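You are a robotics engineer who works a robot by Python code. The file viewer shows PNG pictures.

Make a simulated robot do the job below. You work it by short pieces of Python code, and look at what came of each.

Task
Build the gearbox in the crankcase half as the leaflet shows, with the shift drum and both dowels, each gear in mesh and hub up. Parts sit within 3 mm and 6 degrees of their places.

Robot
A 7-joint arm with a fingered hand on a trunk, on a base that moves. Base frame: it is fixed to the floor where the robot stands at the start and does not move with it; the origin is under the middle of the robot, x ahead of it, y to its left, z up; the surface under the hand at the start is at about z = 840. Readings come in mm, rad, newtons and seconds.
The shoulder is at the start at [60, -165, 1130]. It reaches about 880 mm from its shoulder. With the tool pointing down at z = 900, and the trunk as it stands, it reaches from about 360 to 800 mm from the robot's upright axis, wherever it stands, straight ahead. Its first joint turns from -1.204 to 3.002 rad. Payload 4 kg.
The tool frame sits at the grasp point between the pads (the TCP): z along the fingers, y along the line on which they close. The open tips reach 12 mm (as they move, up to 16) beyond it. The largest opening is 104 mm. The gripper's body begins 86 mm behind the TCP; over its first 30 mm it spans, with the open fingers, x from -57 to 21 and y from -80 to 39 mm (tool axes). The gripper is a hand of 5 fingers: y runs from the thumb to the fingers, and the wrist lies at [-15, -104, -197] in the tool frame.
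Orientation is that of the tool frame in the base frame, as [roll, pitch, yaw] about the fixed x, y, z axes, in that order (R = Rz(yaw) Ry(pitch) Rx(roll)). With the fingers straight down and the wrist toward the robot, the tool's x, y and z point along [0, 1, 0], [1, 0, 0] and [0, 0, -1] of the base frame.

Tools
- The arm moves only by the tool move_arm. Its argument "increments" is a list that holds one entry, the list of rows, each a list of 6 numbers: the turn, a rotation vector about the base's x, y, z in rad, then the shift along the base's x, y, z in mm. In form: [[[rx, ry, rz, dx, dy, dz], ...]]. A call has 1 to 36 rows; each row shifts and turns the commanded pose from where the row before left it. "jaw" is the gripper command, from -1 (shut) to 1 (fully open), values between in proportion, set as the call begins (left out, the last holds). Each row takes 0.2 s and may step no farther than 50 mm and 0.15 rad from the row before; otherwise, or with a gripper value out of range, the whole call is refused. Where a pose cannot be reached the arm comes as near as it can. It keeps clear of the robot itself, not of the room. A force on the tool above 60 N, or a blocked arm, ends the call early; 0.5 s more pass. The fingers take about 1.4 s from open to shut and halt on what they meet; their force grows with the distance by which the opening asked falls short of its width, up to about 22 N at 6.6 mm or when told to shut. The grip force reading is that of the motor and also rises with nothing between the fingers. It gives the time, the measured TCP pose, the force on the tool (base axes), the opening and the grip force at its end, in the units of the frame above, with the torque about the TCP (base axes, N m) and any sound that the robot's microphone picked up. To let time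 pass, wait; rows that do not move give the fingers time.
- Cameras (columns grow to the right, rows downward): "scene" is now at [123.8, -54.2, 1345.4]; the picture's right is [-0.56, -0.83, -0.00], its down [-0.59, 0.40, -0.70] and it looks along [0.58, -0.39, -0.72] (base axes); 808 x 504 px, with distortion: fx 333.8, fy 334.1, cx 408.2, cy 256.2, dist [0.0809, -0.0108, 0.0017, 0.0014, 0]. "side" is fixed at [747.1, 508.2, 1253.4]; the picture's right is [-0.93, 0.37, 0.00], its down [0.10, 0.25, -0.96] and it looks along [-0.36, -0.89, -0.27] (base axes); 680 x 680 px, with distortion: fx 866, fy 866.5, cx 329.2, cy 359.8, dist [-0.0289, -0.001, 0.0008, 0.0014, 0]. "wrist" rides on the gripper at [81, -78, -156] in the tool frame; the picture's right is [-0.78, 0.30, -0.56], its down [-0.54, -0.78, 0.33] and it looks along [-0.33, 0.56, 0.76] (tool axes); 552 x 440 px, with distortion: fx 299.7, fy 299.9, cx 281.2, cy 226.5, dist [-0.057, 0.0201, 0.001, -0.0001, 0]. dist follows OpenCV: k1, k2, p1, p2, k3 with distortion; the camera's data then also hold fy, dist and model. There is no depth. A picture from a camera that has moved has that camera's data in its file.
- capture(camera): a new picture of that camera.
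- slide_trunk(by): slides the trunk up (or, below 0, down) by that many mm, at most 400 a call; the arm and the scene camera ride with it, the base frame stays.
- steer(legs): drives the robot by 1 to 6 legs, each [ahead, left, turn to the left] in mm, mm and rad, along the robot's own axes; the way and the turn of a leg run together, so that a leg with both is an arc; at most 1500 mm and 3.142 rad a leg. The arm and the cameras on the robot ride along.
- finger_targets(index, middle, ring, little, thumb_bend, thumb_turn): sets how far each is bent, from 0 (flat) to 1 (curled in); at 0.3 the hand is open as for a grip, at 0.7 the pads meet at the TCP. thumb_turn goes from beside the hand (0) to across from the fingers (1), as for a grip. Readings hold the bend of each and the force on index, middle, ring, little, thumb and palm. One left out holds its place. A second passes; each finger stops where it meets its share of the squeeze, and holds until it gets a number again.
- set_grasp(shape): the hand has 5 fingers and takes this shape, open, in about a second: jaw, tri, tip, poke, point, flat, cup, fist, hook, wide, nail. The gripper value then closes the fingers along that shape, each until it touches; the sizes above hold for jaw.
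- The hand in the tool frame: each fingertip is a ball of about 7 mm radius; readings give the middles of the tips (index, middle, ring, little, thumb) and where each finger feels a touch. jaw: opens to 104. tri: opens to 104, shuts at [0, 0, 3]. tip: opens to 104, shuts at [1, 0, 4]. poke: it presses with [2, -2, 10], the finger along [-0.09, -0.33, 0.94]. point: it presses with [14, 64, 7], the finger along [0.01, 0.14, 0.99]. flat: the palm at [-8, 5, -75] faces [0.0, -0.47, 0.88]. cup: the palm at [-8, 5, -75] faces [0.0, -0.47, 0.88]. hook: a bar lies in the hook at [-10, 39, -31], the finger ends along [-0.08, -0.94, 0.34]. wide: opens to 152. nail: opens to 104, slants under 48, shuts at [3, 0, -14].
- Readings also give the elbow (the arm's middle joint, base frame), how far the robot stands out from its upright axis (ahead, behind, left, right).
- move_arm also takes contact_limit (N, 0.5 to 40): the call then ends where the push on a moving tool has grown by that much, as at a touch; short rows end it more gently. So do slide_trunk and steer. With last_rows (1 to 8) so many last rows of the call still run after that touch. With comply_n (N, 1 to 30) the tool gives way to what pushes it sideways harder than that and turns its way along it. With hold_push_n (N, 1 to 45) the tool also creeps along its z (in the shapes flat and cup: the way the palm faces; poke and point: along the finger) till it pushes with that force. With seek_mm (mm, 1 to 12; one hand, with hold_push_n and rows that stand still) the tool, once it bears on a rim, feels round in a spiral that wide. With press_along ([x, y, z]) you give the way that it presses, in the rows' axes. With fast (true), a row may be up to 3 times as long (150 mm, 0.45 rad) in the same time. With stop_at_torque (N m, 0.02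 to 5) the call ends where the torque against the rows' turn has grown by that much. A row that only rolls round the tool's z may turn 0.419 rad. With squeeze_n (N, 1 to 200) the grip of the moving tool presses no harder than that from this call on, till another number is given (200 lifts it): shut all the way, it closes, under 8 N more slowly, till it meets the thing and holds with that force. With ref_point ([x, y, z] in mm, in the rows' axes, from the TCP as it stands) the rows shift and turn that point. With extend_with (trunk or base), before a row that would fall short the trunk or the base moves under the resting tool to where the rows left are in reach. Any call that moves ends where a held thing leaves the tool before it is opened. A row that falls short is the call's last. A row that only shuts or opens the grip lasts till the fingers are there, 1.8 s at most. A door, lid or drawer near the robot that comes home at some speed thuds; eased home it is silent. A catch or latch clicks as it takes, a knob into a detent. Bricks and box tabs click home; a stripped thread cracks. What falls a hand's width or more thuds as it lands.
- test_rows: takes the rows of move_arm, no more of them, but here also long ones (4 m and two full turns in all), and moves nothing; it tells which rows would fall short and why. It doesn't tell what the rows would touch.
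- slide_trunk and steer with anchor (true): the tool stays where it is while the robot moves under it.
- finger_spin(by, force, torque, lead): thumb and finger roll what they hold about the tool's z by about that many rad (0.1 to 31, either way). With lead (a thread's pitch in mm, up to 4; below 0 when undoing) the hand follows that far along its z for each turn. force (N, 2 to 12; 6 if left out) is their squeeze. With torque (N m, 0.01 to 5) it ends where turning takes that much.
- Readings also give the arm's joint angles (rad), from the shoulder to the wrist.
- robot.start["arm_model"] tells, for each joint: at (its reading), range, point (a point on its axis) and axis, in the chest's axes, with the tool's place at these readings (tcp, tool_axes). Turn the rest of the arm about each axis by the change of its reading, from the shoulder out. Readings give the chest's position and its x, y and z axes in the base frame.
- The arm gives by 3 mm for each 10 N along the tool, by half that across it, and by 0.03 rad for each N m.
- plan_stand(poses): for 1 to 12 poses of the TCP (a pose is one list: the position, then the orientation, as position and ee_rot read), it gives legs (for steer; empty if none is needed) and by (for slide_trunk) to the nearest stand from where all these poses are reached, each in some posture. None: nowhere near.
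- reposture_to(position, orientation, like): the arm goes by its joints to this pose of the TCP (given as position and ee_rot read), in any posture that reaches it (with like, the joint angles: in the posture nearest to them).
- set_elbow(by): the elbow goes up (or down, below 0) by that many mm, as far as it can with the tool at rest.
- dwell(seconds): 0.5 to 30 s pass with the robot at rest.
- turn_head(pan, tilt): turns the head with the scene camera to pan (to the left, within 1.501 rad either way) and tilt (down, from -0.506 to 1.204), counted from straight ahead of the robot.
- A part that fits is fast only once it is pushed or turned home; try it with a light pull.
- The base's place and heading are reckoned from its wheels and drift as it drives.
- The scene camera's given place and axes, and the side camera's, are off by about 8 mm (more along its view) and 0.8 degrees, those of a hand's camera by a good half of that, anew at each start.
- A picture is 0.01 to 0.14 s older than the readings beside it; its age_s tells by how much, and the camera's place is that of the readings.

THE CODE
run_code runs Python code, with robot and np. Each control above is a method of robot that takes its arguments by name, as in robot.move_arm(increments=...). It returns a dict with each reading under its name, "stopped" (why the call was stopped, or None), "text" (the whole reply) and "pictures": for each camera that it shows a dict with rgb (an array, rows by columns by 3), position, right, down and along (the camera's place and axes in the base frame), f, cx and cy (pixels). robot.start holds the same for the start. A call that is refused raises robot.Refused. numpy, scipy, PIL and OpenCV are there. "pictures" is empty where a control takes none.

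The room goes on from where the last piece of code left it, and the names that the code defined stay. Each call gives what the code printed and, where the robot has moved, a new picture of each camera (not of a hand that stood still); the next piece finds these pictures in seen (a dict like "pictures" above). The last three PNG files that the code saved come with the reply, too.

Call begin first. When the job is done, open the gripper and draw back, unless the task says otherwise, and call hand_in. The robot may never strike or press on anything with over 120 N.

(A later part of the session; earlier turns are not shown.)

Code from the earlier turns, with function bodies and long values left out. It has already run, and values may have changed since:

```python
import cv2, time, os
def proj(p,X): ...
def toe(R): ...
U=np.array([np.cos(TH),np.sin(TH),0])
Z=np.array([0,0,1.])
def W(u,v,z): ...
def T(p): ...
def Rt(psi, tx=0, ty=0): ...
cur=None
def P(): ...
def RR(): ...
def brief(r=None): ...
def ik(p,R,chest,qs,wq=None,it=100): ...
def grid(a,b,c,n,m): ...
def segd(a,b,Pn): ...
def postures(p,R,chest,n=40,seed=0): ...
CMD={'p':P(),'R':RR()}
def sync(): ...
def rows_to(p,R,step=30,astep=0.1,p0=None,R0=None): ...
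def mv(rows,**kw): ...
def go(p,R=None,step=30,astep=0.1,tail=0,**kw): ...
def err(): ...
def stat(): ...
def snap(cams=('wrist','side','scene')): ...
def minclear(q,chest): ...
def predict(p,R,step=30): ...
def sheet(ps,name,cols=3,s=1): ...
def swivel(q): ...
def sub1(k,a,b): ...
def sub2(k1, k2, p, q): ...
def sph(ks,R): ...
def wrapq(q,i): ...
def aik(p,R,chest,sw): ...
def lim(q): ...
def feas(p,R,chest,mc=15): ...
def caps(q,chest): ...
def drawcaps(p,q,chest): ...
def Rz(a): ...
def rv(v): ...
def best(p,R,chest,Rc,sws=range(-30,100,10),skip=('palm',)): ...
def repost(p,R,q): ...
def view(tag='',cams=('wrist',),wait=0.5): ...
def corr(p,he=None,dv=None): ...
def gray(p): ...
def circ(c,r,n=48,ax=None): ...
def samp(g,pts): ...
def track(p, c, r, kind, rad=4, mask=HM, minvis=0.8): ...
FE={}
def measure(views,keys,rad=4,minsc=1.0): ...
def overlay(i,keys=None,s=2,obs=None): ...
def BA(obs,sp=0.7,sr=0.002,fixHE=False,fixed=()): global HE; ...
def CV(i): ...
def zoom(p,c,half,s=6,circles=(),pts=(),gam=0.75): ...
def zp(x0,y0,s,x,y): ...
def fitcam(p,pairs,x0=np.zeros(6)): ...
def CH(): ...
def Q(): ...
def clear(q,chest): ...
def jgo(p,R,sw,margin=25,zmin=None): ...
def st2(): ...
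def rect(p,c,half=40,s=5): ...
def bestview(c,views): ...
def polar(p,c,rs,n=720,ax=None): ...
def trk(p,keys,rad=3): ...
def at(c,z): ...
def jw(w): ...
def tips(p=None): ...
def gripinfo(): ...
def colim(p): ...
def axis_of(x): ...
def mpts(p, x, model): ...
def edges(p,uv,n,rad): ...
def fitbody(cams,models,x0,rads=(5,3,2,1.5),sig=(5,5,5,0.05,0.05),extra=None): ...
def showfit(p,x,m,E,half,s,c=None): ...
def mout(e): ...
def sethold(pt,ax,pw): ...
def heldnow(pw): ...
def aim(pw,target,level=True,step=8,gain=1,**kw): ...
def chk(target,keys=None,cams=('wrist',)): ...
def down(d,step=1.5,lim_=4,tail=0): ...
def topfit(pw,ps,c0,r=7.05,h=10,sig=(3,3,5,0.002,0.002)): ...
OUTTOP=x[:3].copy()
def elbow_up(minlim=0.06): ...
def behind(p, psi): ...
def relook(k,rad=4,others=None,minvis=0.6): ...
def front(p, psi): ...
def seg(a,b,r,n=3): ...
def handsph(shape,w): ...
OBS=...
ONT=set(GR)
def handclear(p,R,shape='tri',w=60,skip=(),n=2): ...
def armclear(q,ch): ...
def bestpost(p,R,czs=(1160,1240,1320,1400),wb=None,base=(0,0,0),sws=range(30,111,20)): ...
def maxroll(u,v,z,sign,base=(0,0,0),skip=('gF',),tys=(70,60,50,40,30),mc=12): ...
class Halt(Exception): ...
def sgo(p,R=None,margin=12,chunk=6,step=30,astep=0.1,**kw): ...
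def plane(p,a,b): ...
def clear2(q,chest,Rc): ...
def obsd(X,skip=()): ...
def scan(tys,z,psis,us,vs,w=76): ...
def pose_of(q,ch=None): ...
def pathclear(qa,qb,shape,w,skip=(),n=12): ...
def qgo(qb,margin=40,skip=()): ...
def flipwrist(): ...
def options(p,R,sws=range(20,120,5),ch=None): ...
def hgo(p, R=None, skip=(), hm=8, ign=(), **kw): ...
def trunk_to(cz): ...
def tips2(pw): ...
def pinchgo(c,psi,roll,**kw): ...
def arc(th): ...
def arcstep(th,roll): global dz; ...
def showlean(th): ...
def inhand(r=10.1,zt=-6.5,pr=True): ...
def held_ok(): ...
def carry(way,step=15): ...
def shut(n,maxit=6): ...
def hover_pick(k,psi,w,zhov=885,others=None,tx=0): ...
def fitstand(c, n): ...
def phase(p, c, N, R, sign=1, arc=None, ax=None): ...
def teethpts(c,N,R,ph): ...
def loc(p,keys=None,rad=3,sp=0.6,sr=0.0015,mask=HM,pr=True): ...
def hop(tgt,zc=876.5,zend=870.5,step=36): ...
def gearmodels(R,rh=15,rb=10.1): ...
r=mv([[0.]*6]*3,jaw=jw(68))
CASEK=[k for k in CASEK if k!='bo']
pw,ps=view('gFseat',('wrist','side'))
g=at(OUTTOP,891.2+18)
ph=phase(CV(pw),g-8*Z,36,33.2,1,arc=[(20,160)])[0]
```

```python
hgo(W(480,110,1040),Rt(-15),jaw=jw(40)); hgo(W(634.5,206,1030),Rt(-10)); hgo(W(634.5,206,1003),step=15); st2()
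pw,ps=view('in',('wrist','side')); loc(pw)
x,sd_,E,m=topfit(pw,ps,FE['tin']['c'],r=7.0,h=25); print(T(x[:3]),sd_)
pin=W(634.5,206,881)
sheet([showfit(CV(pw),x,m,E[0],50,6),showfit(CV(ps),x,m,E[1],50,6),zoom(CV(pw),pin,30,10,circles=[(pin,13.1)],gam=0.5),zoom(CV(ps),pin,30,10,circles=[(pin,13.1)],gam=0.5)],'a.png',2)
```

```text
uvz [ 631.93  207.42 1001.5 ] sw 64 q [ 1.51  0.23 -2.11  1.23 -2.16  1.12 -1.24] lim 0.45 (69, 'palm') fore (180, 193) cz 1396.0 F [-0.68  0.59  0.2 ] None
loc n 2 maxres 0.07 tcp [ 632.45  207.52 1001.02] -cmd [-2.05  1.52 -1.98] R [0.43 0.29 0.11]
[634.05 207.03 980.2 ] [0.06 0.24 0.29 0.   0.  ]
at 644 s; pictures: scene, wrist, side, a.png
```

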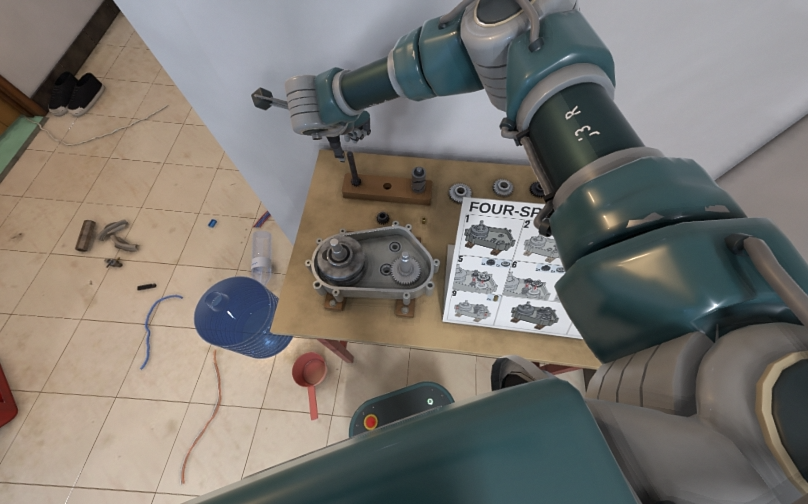

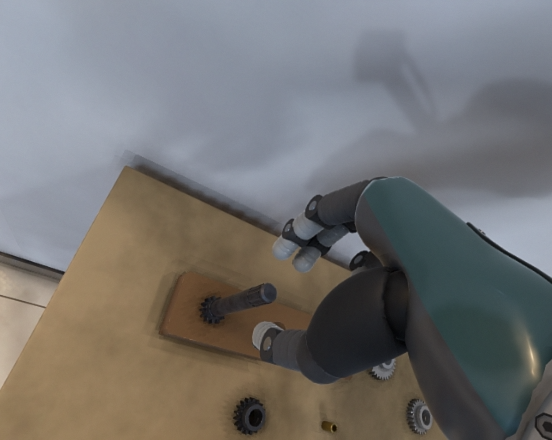

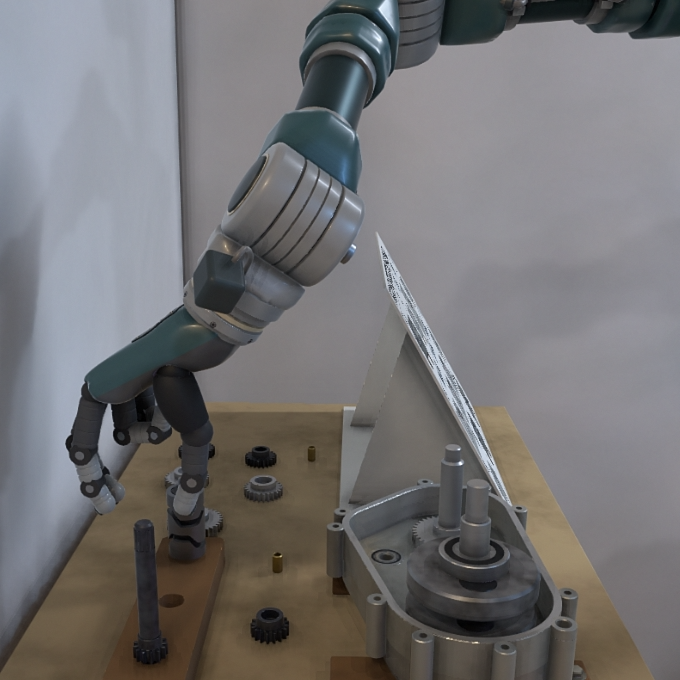

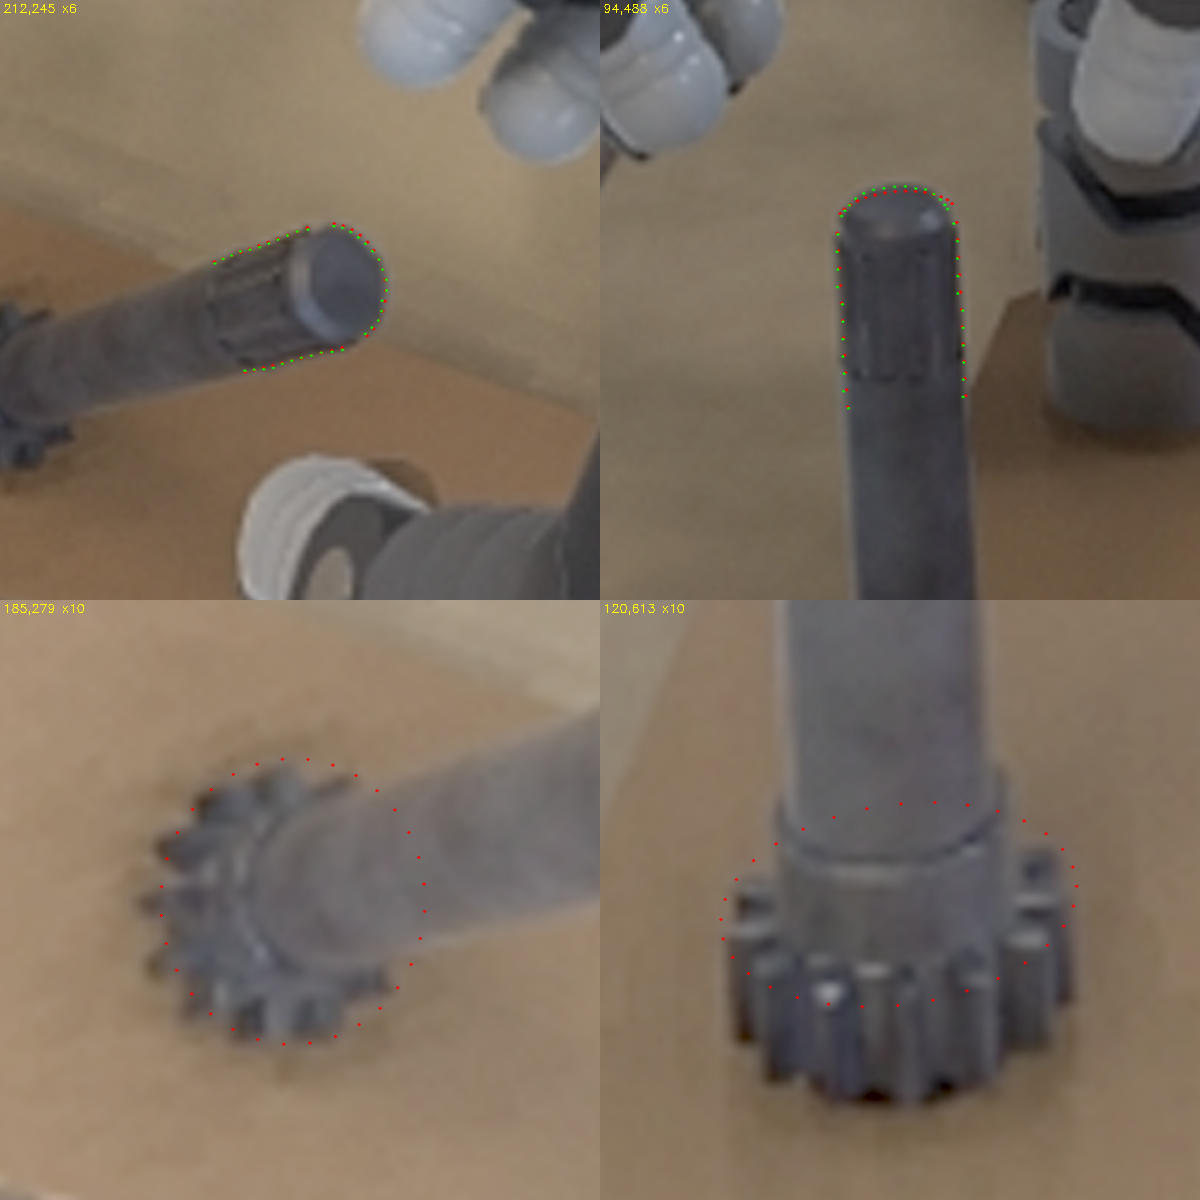

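```python
MOD=1.75
def gearpoly(N,ph):
    rp=MOD*N/2; prof=[(rp-1.25*MOD,-1.55),(rp,-1.2),(rp+MOD,-0.45),(rp+MOD,0.45),(rp,1.2),(rp-1.25*MOD,1.55)]
    o=[]
    for k in range(N):
        a=np.radians(ph+k*360/N); e=np.array([np.cos(a),np.sin(a)]); t=np.array([-e[1],e[0]])
        o+=[r_*e+w_*t for r_,w_ in prof]
    return np.array(o)
def frame_of(ax):
    ax=Z if ax is None else ax; e1=U-ax*(U@ax); e1/=np.linalg.norm(e1); return e1,np.cross(ax,e1),ax
def gearsil(p,c,N,ph,x0,y0,w,h,th=10,ax=None,ss=4,top=False):
    e1,e2,ax=frame_of(ax); G=gearpoly(N,ph); X=c+G[:,:1]*e1+G[:,1:]*e2
    a=((proj(p,X)-[x0,y0]+0.5)*ss-0.5)*16; b=((proj(p,X-th*ax)-[x0,y0]+0.5)*ss-0.5)*16
    m=np.zeros((h*ss,w*ss),np.uint8); a=a.round().astype(np.int32); b=b.round().astype(np.int32)
    cv2.fillPoly(m,[a],255,8,4)
    if not top:
        cv2.fillPoly(m,[b],255,8,4)
        for i in range(len(a)): j=(i+1)%len(a); cv2.fillConvexPoly(m,np.array([a[i],a[j],b[j],b[i]]),255,8,4)
    return cv2.GaussianBlur(cv2.resize(m.astype(np.float32)/255,(w,h),interpolation=cv2.INTER_AREA),(0,0),0.6)
def silph(p,c,N,chan,arc=None,th=10,ax=None,top=False):
    # chan: image, high where the gear is; arc: (a0,a1) degrees of the rim to use
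    R=MOD*(N/2+1); e1,e2,ax=frame_of(ax); q=np.r_[proj(p,circ(c,R+2,32,ax)),proj(p,circ(c-th*ax,R+2,32,ax))]
    x0,y0=np.floor(q.min(0)).astype(int); x1,y1=np.ceil(q.max(0)).astype(int); x0,y0=max(x0,0),max(y0,0); x1=min(x1,chan.shape[1]); y1=min(y1,chan.shape[0]); w,h=x1-x0,y1-y0
    phs=np.arange(12)*30./N; Ms=np.array([gearsil(p,c,N,a,x0,y0,w,h,th,ax,top=top) for a in phs]); D=Ms-Ms.mean(0)
    wt=np.ones((h,w),np.float32)
    if arc is not None:
        wt=np.zeros((h,w),np.float32)
        for a0,a1 in arc:
            an=np.radians(np.linspace(a0,a1,30))[:,None]
            for hh in (0,th/2,th):
                X=np.r_[[c-hh*ax],c-hh*ax+(R+2)*(np.cos(an)*e1+np.sin(an)*e2)]; cv2.fillPoly(wt,[(proj(p,X)-[x0,y0]).round().astype(np.int32)],1)
        wt=cv2.GaussianBlur(wt,(0,0),1.5)
    I=chan[y0:y1,x0:x1].astype(np.float32); m0=Ms.mean(0); sel=(D.std(0)>0.02)*wt
    Am=np.stack([np.ones_like(m0),m0,m0**2],-1).reshape(-1,3); co=np.linalg.lstsq(Am*sel.reshape(-1,1),(I*sel).ravel(),rcond=None)[0]; I=I-(Am@co).reshape(h,w)
    s=(D*I*sel).sum((1,2))/np.sqrt((D*D*sel).sum((1,2))*(I*I*sel).sum()+1e-9)
    F=(s*np.exp(1j*np.radians(phs*N))).sum()/6
    return round(float((np.degrees(np.angle(F))/N)%(360/N)),2),round(float(abs(F)),2)
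def showgear(p,c,N,ph,half=30,s=10,th=10,ax=None,gam=0.55):
    im=zoom(p,c,half,s,gam=gam); cc=proj(p,c)[0]; o=np.array([int(round(cc[0]-half)),int(round(cc[1]-half))]); e1,e2,ax=frame_of(ax); G=gearpoly(N,ph); X=c+G[:,:1]*e1+G[:,1:]*e2
    cv2.polylines(im,[((proj(p,X)-o)*s*16).round().astype(np.int32)],True,(255,60,60),1,cv2.LINE_AA,4)
    for q in (proj(p,X[2::6]*0.5+X[3::6]*0.5-th*ax)-o)*s: cv2.drawMarker(im,tuple(q.round().astype(int)),(0,255,0),cv2.MARKER_CROSS,7,1)
    return im
def blue(p): r=p['rgb'].astype(np.float32); return (r[...,2]-r[...,0])/(r.sum(-1)+30)*300
def dark(p): return -p['rgb'].astype(np.float32).mean(-1)
pin=W(634.1,206.3,881)
for nm,p_ in (('w',CV(pw)),('s',CV(ps))):
    for N in (12,13,14): print(nm,N,silph(p_,pin,N,blue(p_),arc=[(-40,220)]),silph(p_,pin,N,dark(p_),arc=[(-40,220)]))
ph=silph(CV(pw),pin,13,blue(pw),arc=[(-40,220)])[0]
sheet([showgear(CV(pw),pin,13,ph),showgear(CV(ps),pin,13,ph)],'a.png',2)
```

```text
w 12 (11.32, 0.13) (12.62, 0.32)
w 13 (17.46, 0.08) (20.14, 0.5)
w 14 (17.94, 0.03) (22.73, 0.08)
s 12 (15.24, 0.17) (8.82, 0.04)
s 13 (19.02, 0.18) (19.7, 0.12)
s 14 (12.7, 0.03) (19.37, 0.01)
at 644 s; pictures: a.png
```

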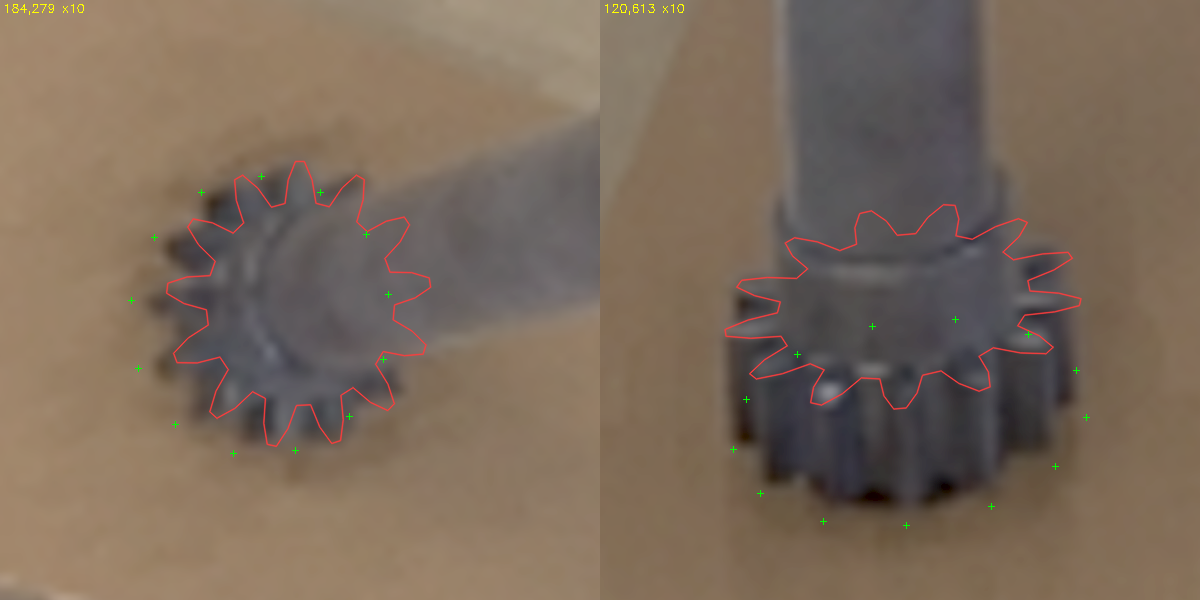

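```python
INTOP=x[:3].copy()
go(at(INTOP,975)+at(CMD['p']-pw['tcp'],0)*0.5,Rt(-20),step=10)
pw,ps=view('in',('wrist','side')); loc(pw)
x,sd_,E,m=topfit(pw,ps,INTOP,r=7.0,h=8); print(T(x[:3]),sd_)
sheet([showfit(CV(pw),x,m,E[0],50,6),showfit(CV(ps),x,m,E[1],50,6)],'a.png',2)
yt=pw['Rtool'][:,1]; d=at(x[:3]-1.0*yt-pw['tcp'],0)+(960-pw['tcp'][2])*Z; print(T(d))
go(CMD['p']+d,step=5,jaw=jw(30))
pw=view('in'); loc(pw); print('shaft in tool',pw['Rtool'].T@(x[:3]-pw['tcp']), T(P())); gripinfo()
```

```text
loc n 2 maxres 0.06 tcp [633.86 207.68 974.45] -cmd [-1.22  1.41 -0.55] R [ 0.35  0.3  -0.04]
[634.02 206.99 980.52] [0.1  0.29 0.28 0.   0.  ]
[ -0.78  -0.34 -14.45]
loc n 2 maxres 0.08 tcp [632.96 206.66 959.52] -cmd [-1.34  0.73 -1.03] R [ 0.34  0.42 -0.09]
shaft in tool [  0.74   0.69 -21.  ] [633.65 206.4  960.  ]
w 29.8 gf 0.0 ff [0.0, 0.0, 0.0, 0.1, 0.1, 0.0] tips [[10.3, 21.4, 4.1], [-7.9, 22.6, 3.5], [-0.1, -23.4, 3.2]] touch None F [-0.11 -0.18 -0.19]
at 647 s; pictures: scene, wrist, side, a.png
```

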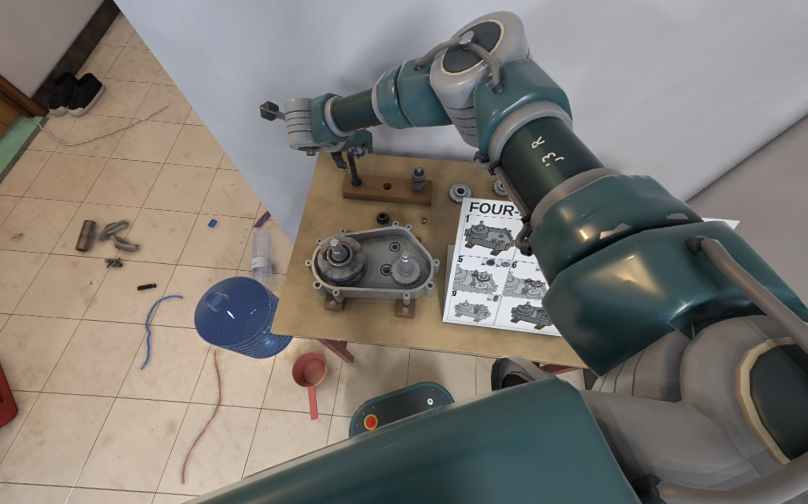

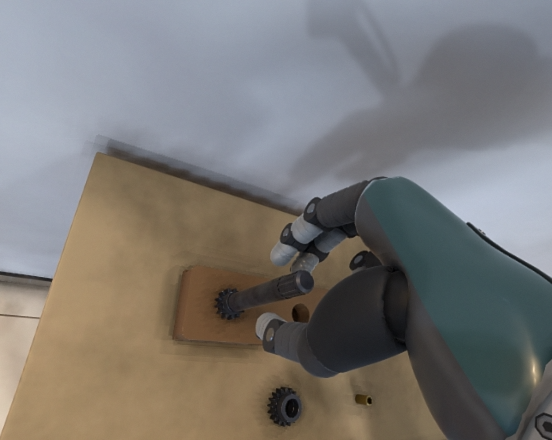

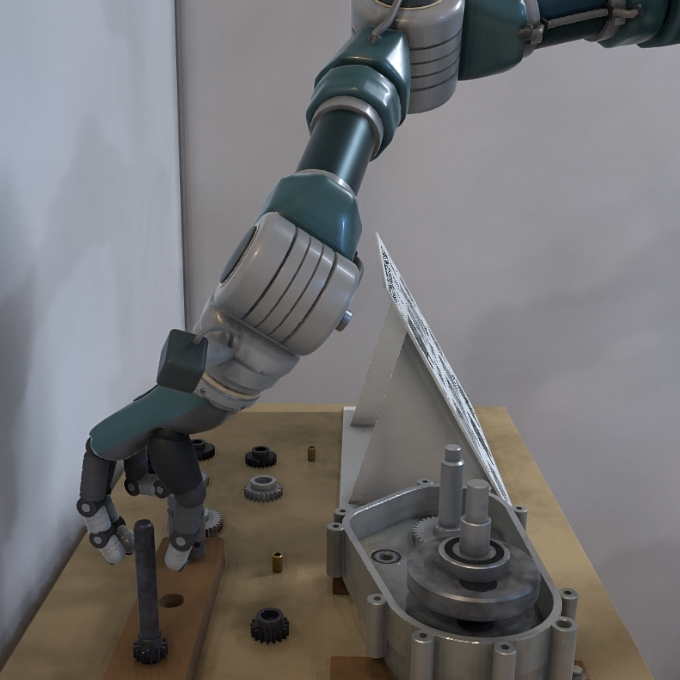

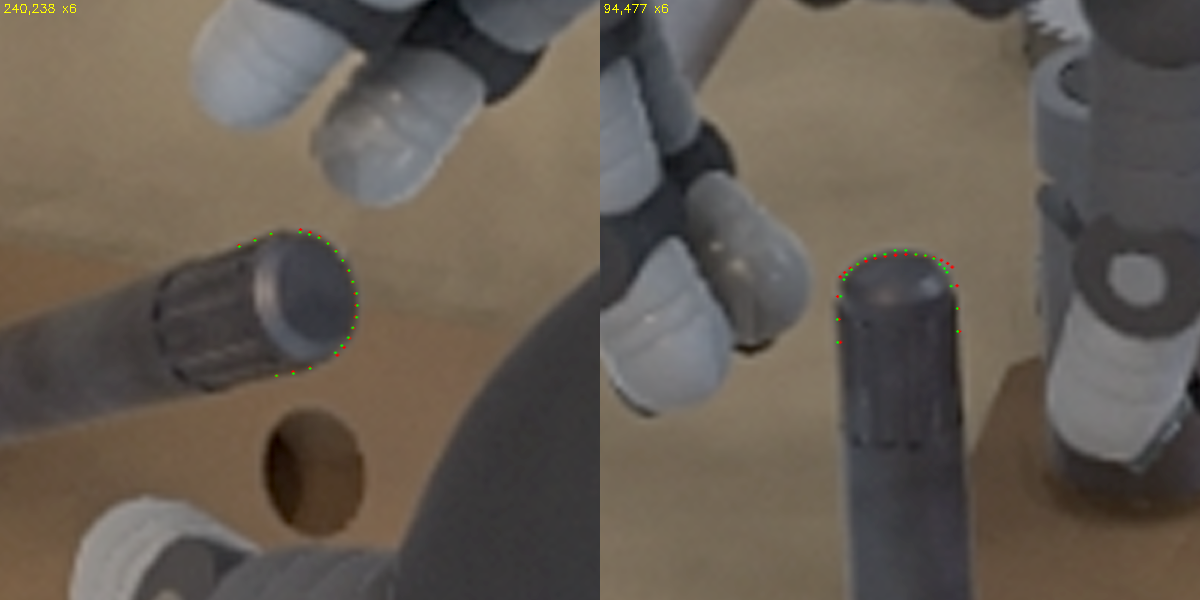

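```python
shut(15); print(T(cur['mean force']),T(cur['ft_torque']))
pw=view('in'); loc(pw); 
pin=W(634.1,206.5,881); print(silph(CV(pw),pin,13,dark(pw),arc=[(-40,220)]))
r=go(CMD['p']+12*Z,step=2,contact_limit=8); gripinfo()
if not r['stopped']:
    r=go(CMD['p']+28*Z,step=3,contact_limit=8); gripinfo()
pw,ps=view('in',('wrist','side')); loc(pw); st2()
sheet([zoom(CV(pw),pw['tcp']-40*Z,80,5),zoom(CV(ps),pw['tcp']-50*Z,(60,130),3)],'a.png',2)
```

```text
w 6.1 gf 15.0 ff [7.3, 12.3, 0.0, 0.0, 14.0, 0.1] tips [[8.5, 9.9, 2.9], [-7.8, 10.7, 4.2], [0.6, -10.8, 2.3]] touch [[5.2, 6.6, 3.1], [-4.6, 8.1, 7.1], None, None, [1.3, -5.0, 3.1]] F [ 0.07 -0.59 -0.29]
[ 0.07 -0.59 -0.29] [-0.03 -0.01 -0.02]
loc n 2 maxres 0.04 tcp [633.49 205.17 960.37] -cmd [-0.81 -0.75 -0.18] R [ 0.31  0.37 -0.06]
(15.53, 0.54)
w 6.0 gf 15.2 ff [7.3, 12.4, 0.0, 0.1, 14.0, 0.0] tips [[8.5, 9.9, 2.9], [-8.6, 11.1, 4.2], [0.6, -10.8, 2.3]] touch [[5.0, 6.7, 3.3], [-4.8, 8.7, 6.8], None, None, [1.1, -5.0, 2.9]] F [-0.52 -0.32 -1.6 ]
w 6.2 gf 15.2 ff [7.2, 11.8, 0.1, 0.0, 14.0, 0.0] tips [[8.5, 9.9, 2.9], [-8.6, 11.1, 4.2], [0.6, -10.8, 2.3]] touch [[4.7, 6.7, 2.7], [-5.4, 7.8, 5.5], None, None, [1.2, -5.5, 3.2]] F [ 0.02  0.22 -1.1 ]
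loc n 2 maxres 0.09 tcp [ 631.95  205.68 1000.02] -cmd [-2.35 -0.25 -0.53] R [ 0.31  0.41 -0.02]
uvz [632.52 205.72 999.4 ] sw 67 q [ 1.47  0.19 -2.06  1.16 -2.12  1.24 -1.16] lim 0.5 (71, 'palm') fore (180, 189) cz 1394.6 F [ 0.39 -0.16 -2.3 ] None
at 655 s; pictures: scene, wrist, side, a.png
```

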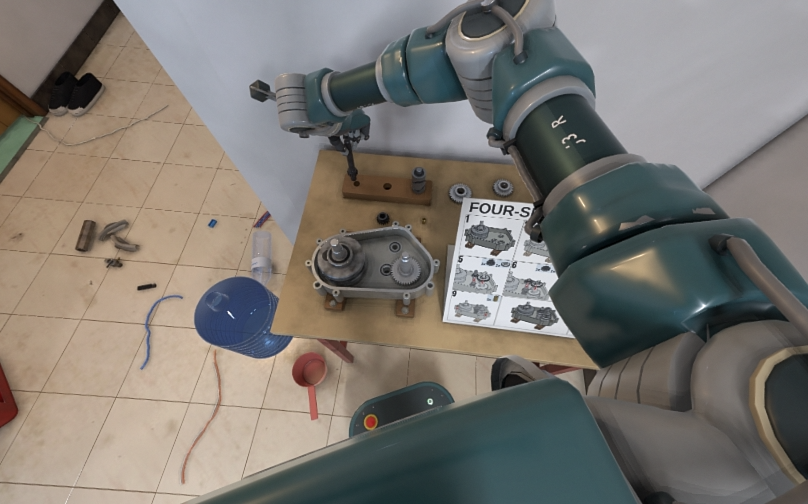

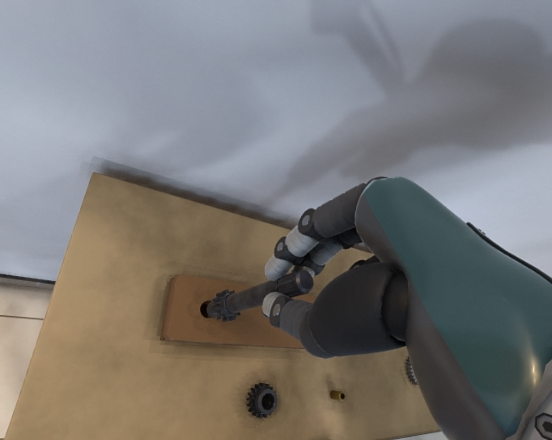

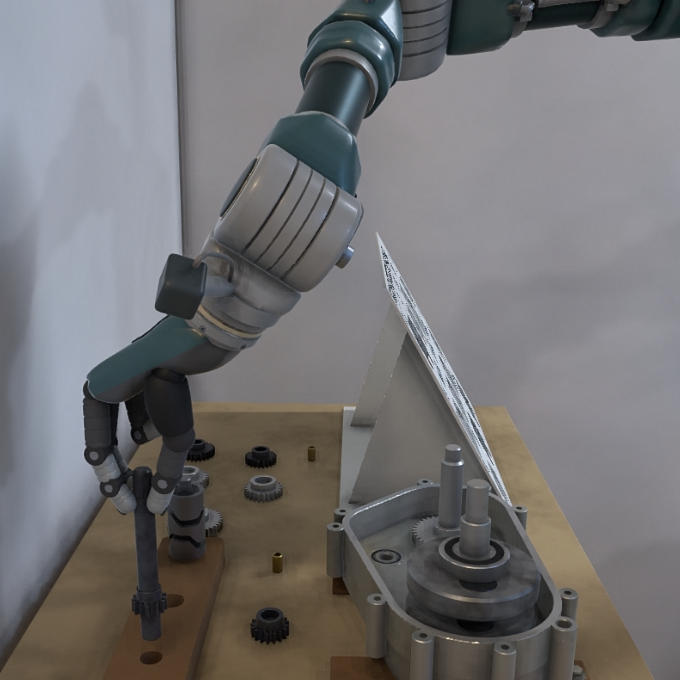

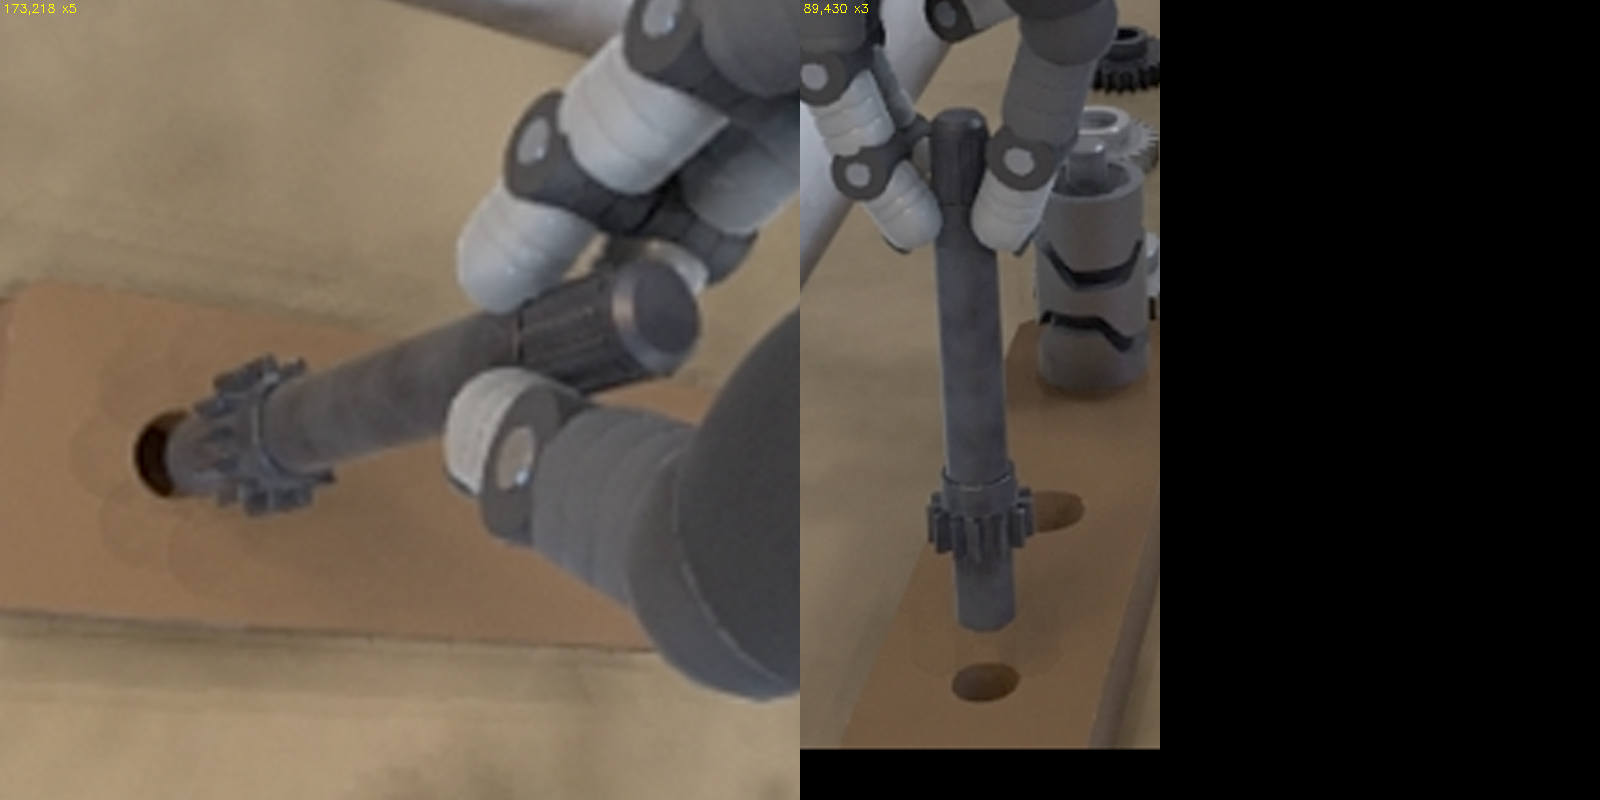

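```python
def min_(e):
    L=131+e[0]
    return [[('ring',-0.9,6.8,'far'),('side',-3,-10,7),('side',-45,-85,7),('ring',-L+0.3,6.8,'near')],
            [('ring',-0.9,6.6,'far'),('side',-40,-85,7),('side',-116,-127,7),('ring',-L+0.3,6.8,'near')]]
top=pw['tcp']+pw['Rtool']@np.array([0.5,0.7,-21])
x,sd_,E=fitbody([CV(pw),CV(ps)],min_,np.r_[top,0,0],rads=(4,3,2,1.5),extra=[0]); print(T(x[:3]),np.degrees(x[3:5]),x[5:],sd_)
LIN=131+x[5]; ax=axis_of(x); sethold(x[:3]-LIN*ax,ax,pw)
Mi=min_(x[5:])
sheet([showfit(CV(pw),x,Mi[0],E[0],70,6),showfit(CV(ps),x,Mi[1],E[1],(50,105),4)],'a.png',2)
del OBS['in'],OBS['inp']
try: carry([(630,200,1075,-20),(520,100,1075,-10),(394,97,1075,-5),(394,97,1025,-5)],step=20)
except Halt as e: print(e)
pw,ps=chk(FE['bi']['c']+20*Z,cams=('wrist','side')); st2()
```

```text
[ 632.87  206.89 1022.14] [ 0.23 -0.75] [1.78] [0.1  0.27 0.22 0.   0.   0.32]
held in tool [  2.63   0.28 110.66] [-0.48 -0.01]
loc n 9 maxres 0.22 tcp [ 393.39   97.1  1025.51] -cmd [-0.61  0.1   0.51] R [-0.02  0.37 -0.09]
   held-target [-0.85  2.64  4.23] tilt [ 0.32 -0.45] F [ 0.18 -0.07 -2.19]
uvz [ 393.16   96.61 1025.7 ] sw 72 q [ 1.54  0.45 -2.18  2.23 -2.44  1.61 -0.67] lim 0.28 (78, 'palm') fore (170, 258) cz 1396.1 F [ 0.51 -0.44 -2.  ] None
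at 662 s; pictures: scene, wrist, side, a.png
```

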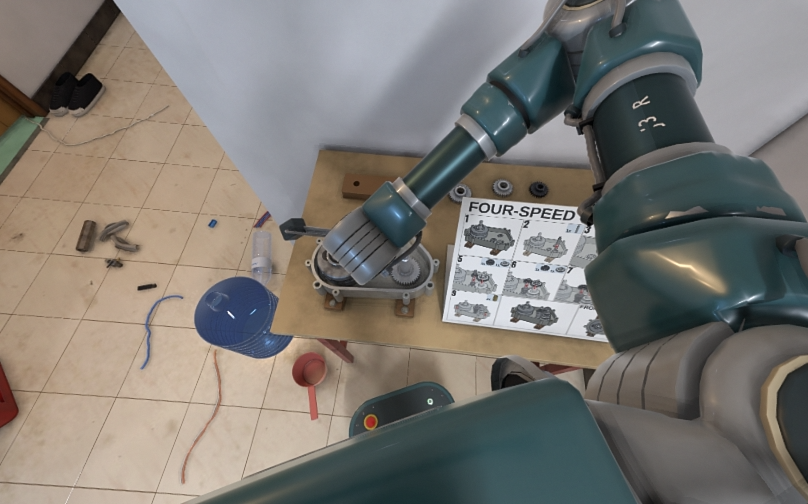

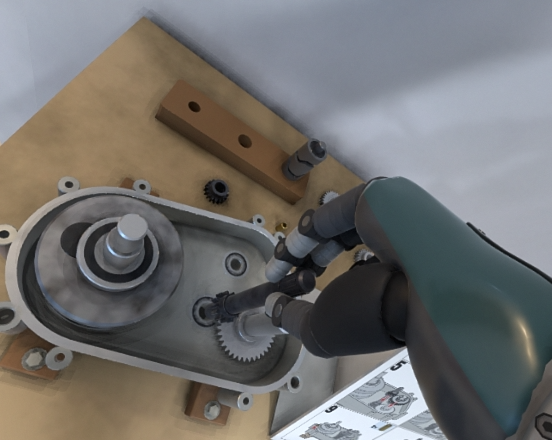

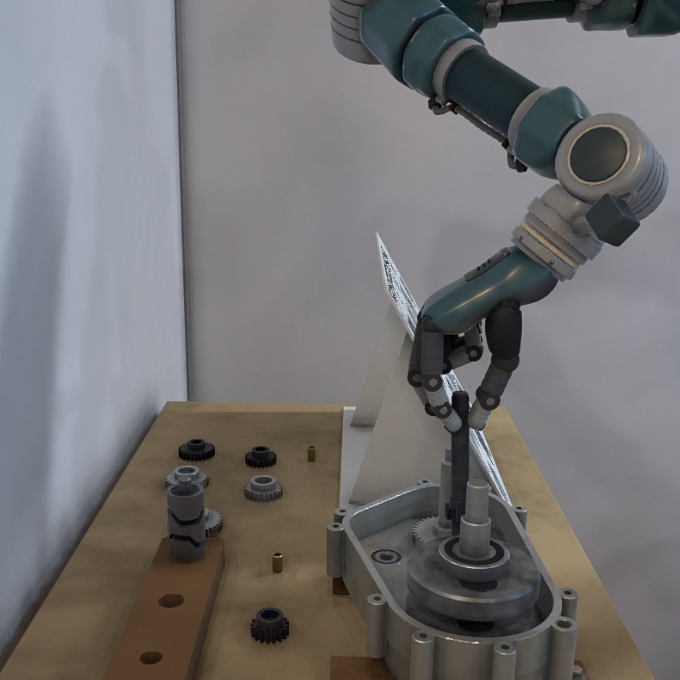

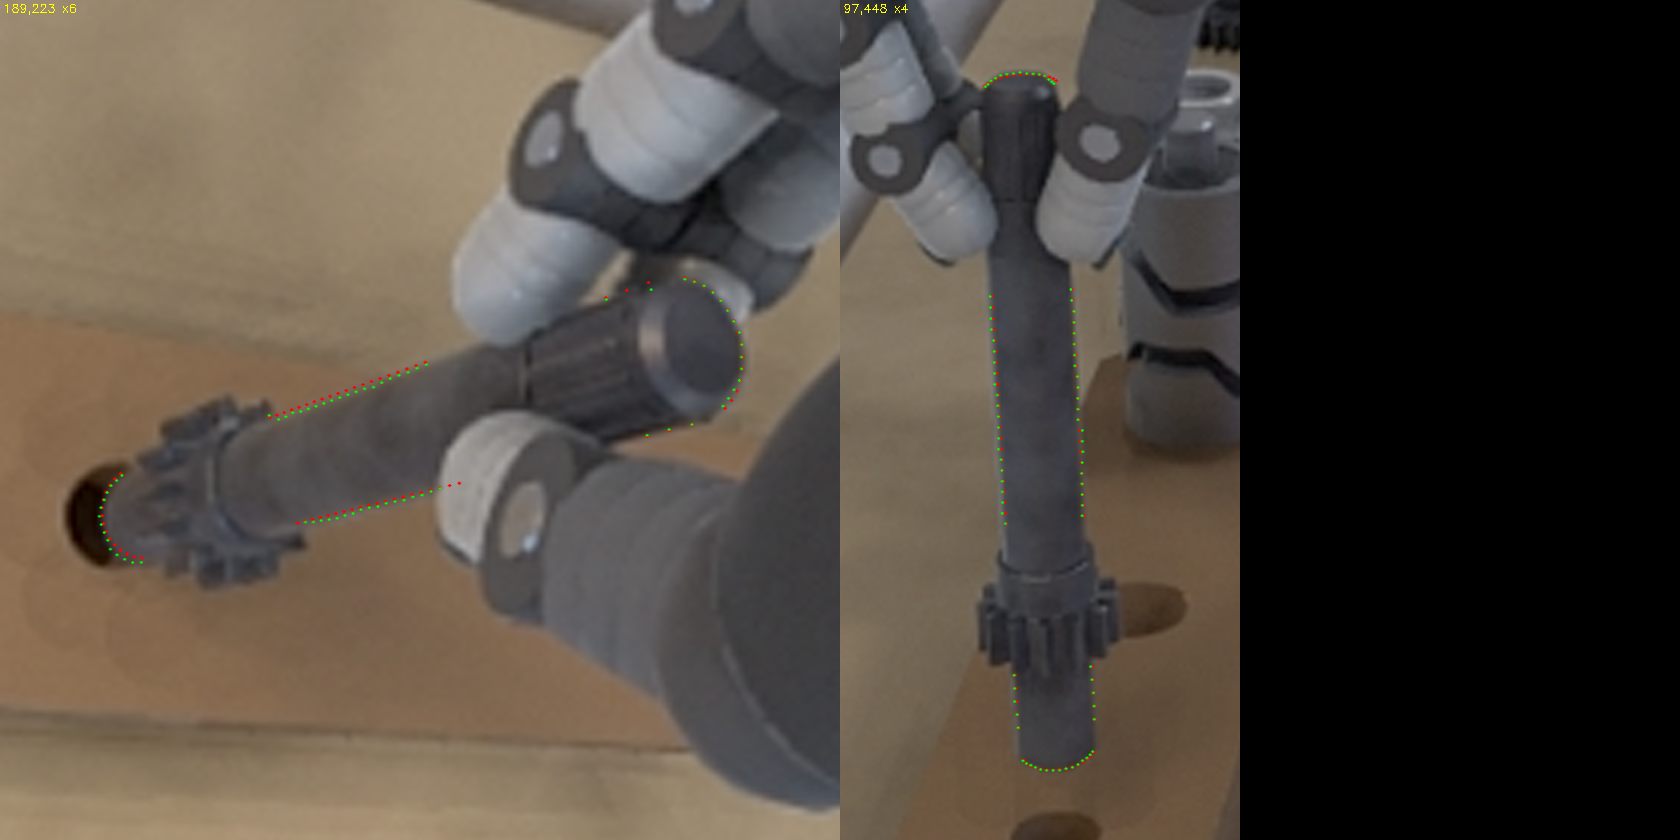

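```python
pt,ax=heldnow(pw)
Mi=[[('ring',-0.9,6.8,'far'),('side',-3,-10,7),('side',-45,-85,7),('ring',-LIN+0.3,6.8,'near')],[('ring',-0.9,6.6,'far'),('side',-3,-15,7),('side',-40,-80,7)]]
x,sd_,E=fitbody([CV(pw),CV(ps)],Mi,np.r_[pt+LIN*ax,T(ax)[:2]],rads=(2,1.5),sig=(1,1,1,0.01,0.01)); print(T(x[:3]),np.degrees(x[3:5]),sd_)
ax=axis_of(x); sethold(x[:3]-LIN*ax,ax,pw)
pin=x[:3]-99.3*ax
print(silph(CV(pw),pin,13,dark(pw),arc=[(-40,200)],ax=ax,th=9.5))
ph=silph(CV(pw),pin,13,dark(pw),arc=[(-40,200)],ax=ax,th=9.5)[0]
sheet([showfit(CV(pw),x,Mi[0],E[0],70,5),showfit(CV(ps),x,Mi[1],E[1],(50,70),5),showgear(CV(pw),pin,13,ph,ax=ax,half=25,s=14)],'a.png',3)
```

```text
[ 396.28   95.64 1045.8 ] [ 2.48 -1.77] [0.13 0.16 0.19 0.   0.  ]
held in tool [  2.49  -2.36 112.31] [-1.6   2.25]
(23.97, 0.25)
at 662 s; pictures: none, as the robot has not moved
```

```python
sheet([showfit(CV(pw),x,Mi[0],E[0],70,5),showfit(CV(ps),x,Mi[1],E[1],(50,70),5),showgear(CV(pw),pin,13,ph,ax=ax,half=25,s=14)],'b.png',3); gripinfo()
```

```text
w 6.2 gf 14.6 ff [7.0, 14.1, 0.0, 0.0, 13.0, 0.0] tips [[9.8, 9.6, 2.9], [-9.9, 10.6, 4.7], [0.1, -9.0, 3.5]] touch [[4.7, 7.3, 2.5], [-6.8, 8.2, 5.1], None, None, [-1.3, -3.8, 2.8]] F [ 0.18 -0.07 -2.19]
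at 662 s; pictures: none, as the robot has not moved
```

```python
sheet([showfit(CV(pw),x,Mi[0],E[0],70,5),showfit(CV(ps),x,Mi[1],E[1],(50,70),5),showgear(CV(pw),pin,13,ph,ax=ax,half=25,s=14)],'a.png',2); print(os.getcwd())
```

```text
/workdir/runs/start0
at 662 s; pictures: a.png
```

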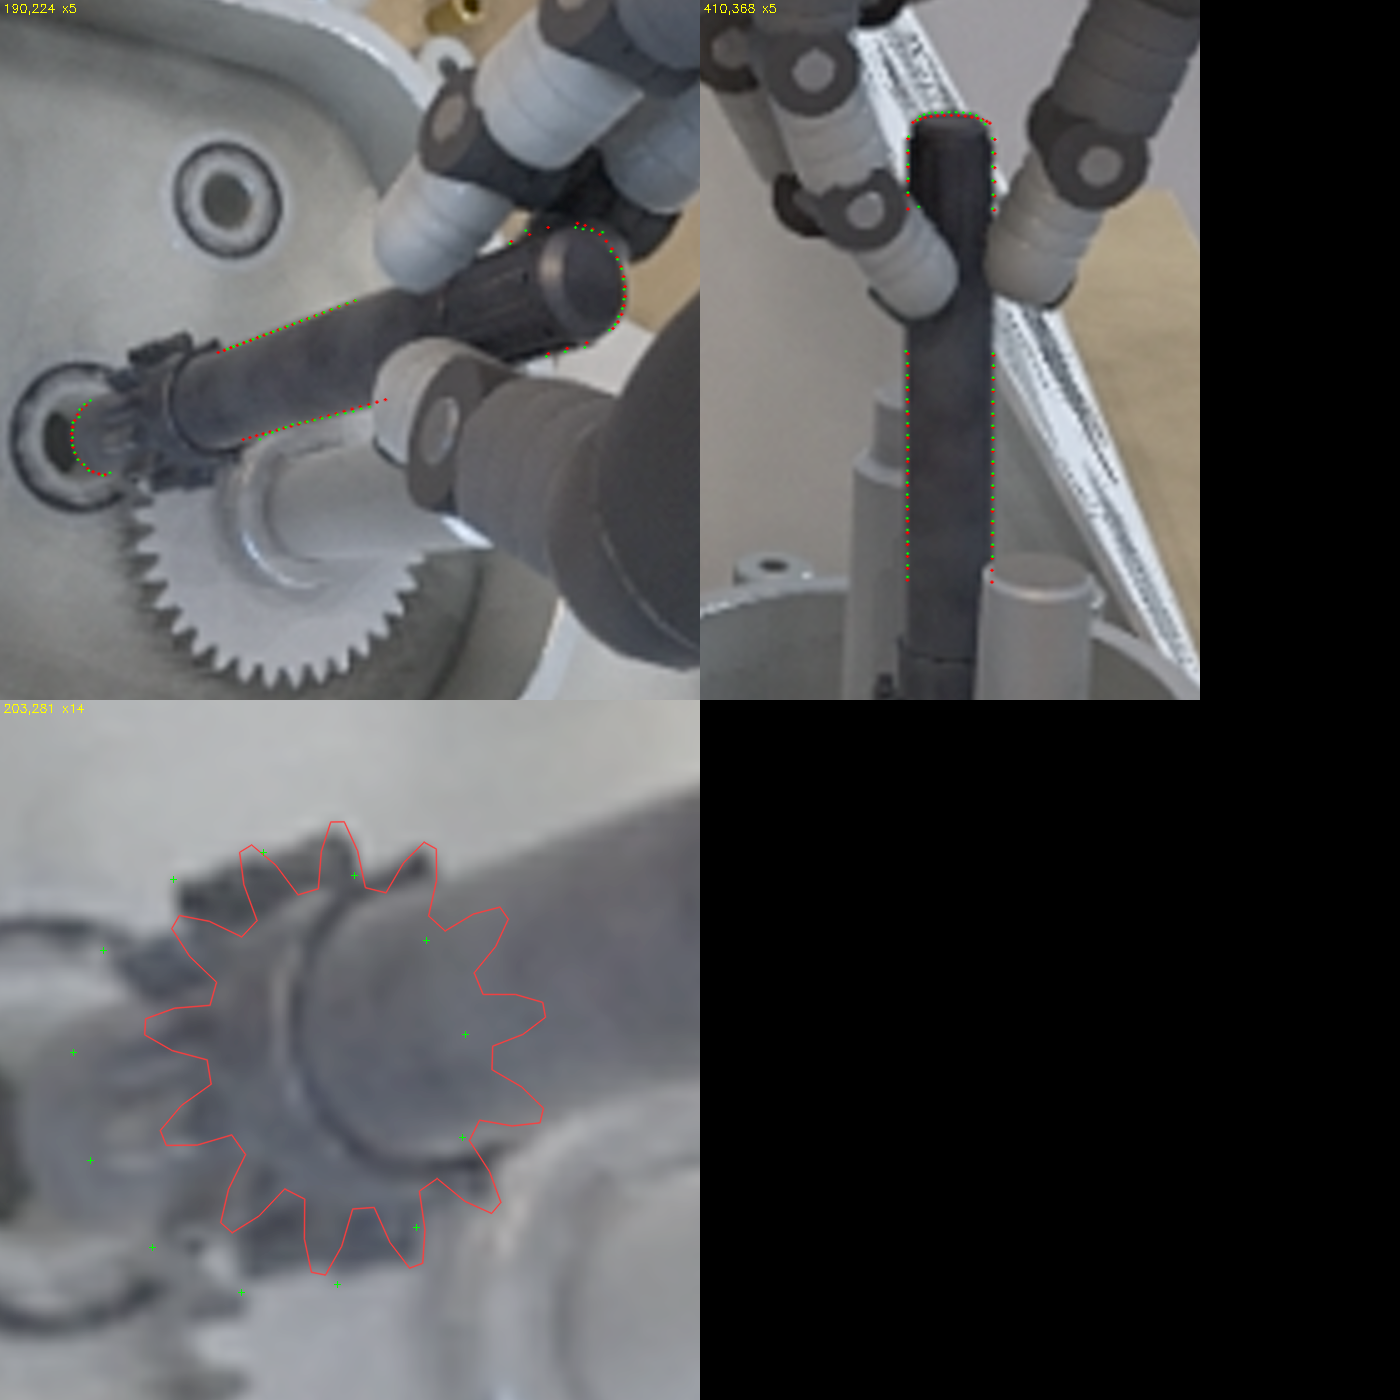

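```python
def yaw(deg,about=None):
    Rw=rv(np.radians(deg)*Z); p=CMD['p'] if about is None else about+Rw@(CMD['p']-about)
    return go(p,Rw@CMD['R'],astep=0.05)
def fitin(tg):
    global x,ph,pw,ps,ax,pin
    pw,ps=view('in',('wrist','side')); loc(pw,[k for k in CASEK if k!='bi']); pt,ax=heldnow(pw)
    x,sd_,E=fitbody([CV(pw),CV(ps)],Mi,np.r_[pt+LIN*ax,T(ax)[:2]],rads=(3,2,1.5),sig=(1,1,1,0.02,0.02)); ax=axis_of(x); sethold(x[:3]-LIN*ax,ax,pw)
    pin=x[:3]-99.3*ax; ph=silph(CV(pw),pin,13,dark(pw),arc=[(-50,70),(150,220)],ax=ax,th=9.5)
    print('bottom-target',T(x[:3]-LIN*ax-tg),'tilt',np.degrees(x[3:5]),'phase',ph,'F',T(cur['mean force']))
    sheet([showfit(CV(pw),x,Mi[0],E[0],70,4),showfit(CV(ps),x,Mi[1],E[1],(70,70),4),showgear(CV(pw),pin,13,ph[0],ax=ax,half=28,s=10)],'a.png',3)
tg=FE['bi']['c']+12*Z
aim(pw,tg,step=5); yaw(6)
fitin(tg)
tg=FE['bi']['c']+5*Z
aim(pw,tg,step=3)
fitin(tg); st2()
```

```text
loc n 9 maxres 0.31 tcp [ 391.19   97.7  1014.56] -cmd [-1.45 -0.04  0.1 ] R [ 0.22  0.45 -0.08]
held in tool [  2.27  -0.72 112.62] [-1.1   1.13]
bottom-target [ 0.71  0.42 -0.64] tilt [-1.05  0.2 ] phase (27.68, 0.14) F [ 0.3  -0.1  -2.14]
loc n 9 maxres 0.18 tcp [ 392.33   96.29 1008.45] -cmd [-1.66 -0.63  0.3 ] R [-0.02  0.48 -0.1 ]
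held in tool [  5.17  -0.29 112.89] [-2.53  0.8 ]
bottom-target [ 0.12  1.83 -0.13] tilt [-0.28 -1.19] phase (2.05, 0.14) F [ 0.02 -0.37 -1.54]
uvz [ 391.41   96.64 1008.1 ] sw 70 q [ 1.52  0.43 -2.25  2.22 -2.53  1.57 -0.71] lim 0.29 (79, 'palm') fore (159, 258) cz 1396.1 F [ 0.24  0.21 -1.4 ] None
at 667 s; pictures: scene, wrist, side, a.png
```

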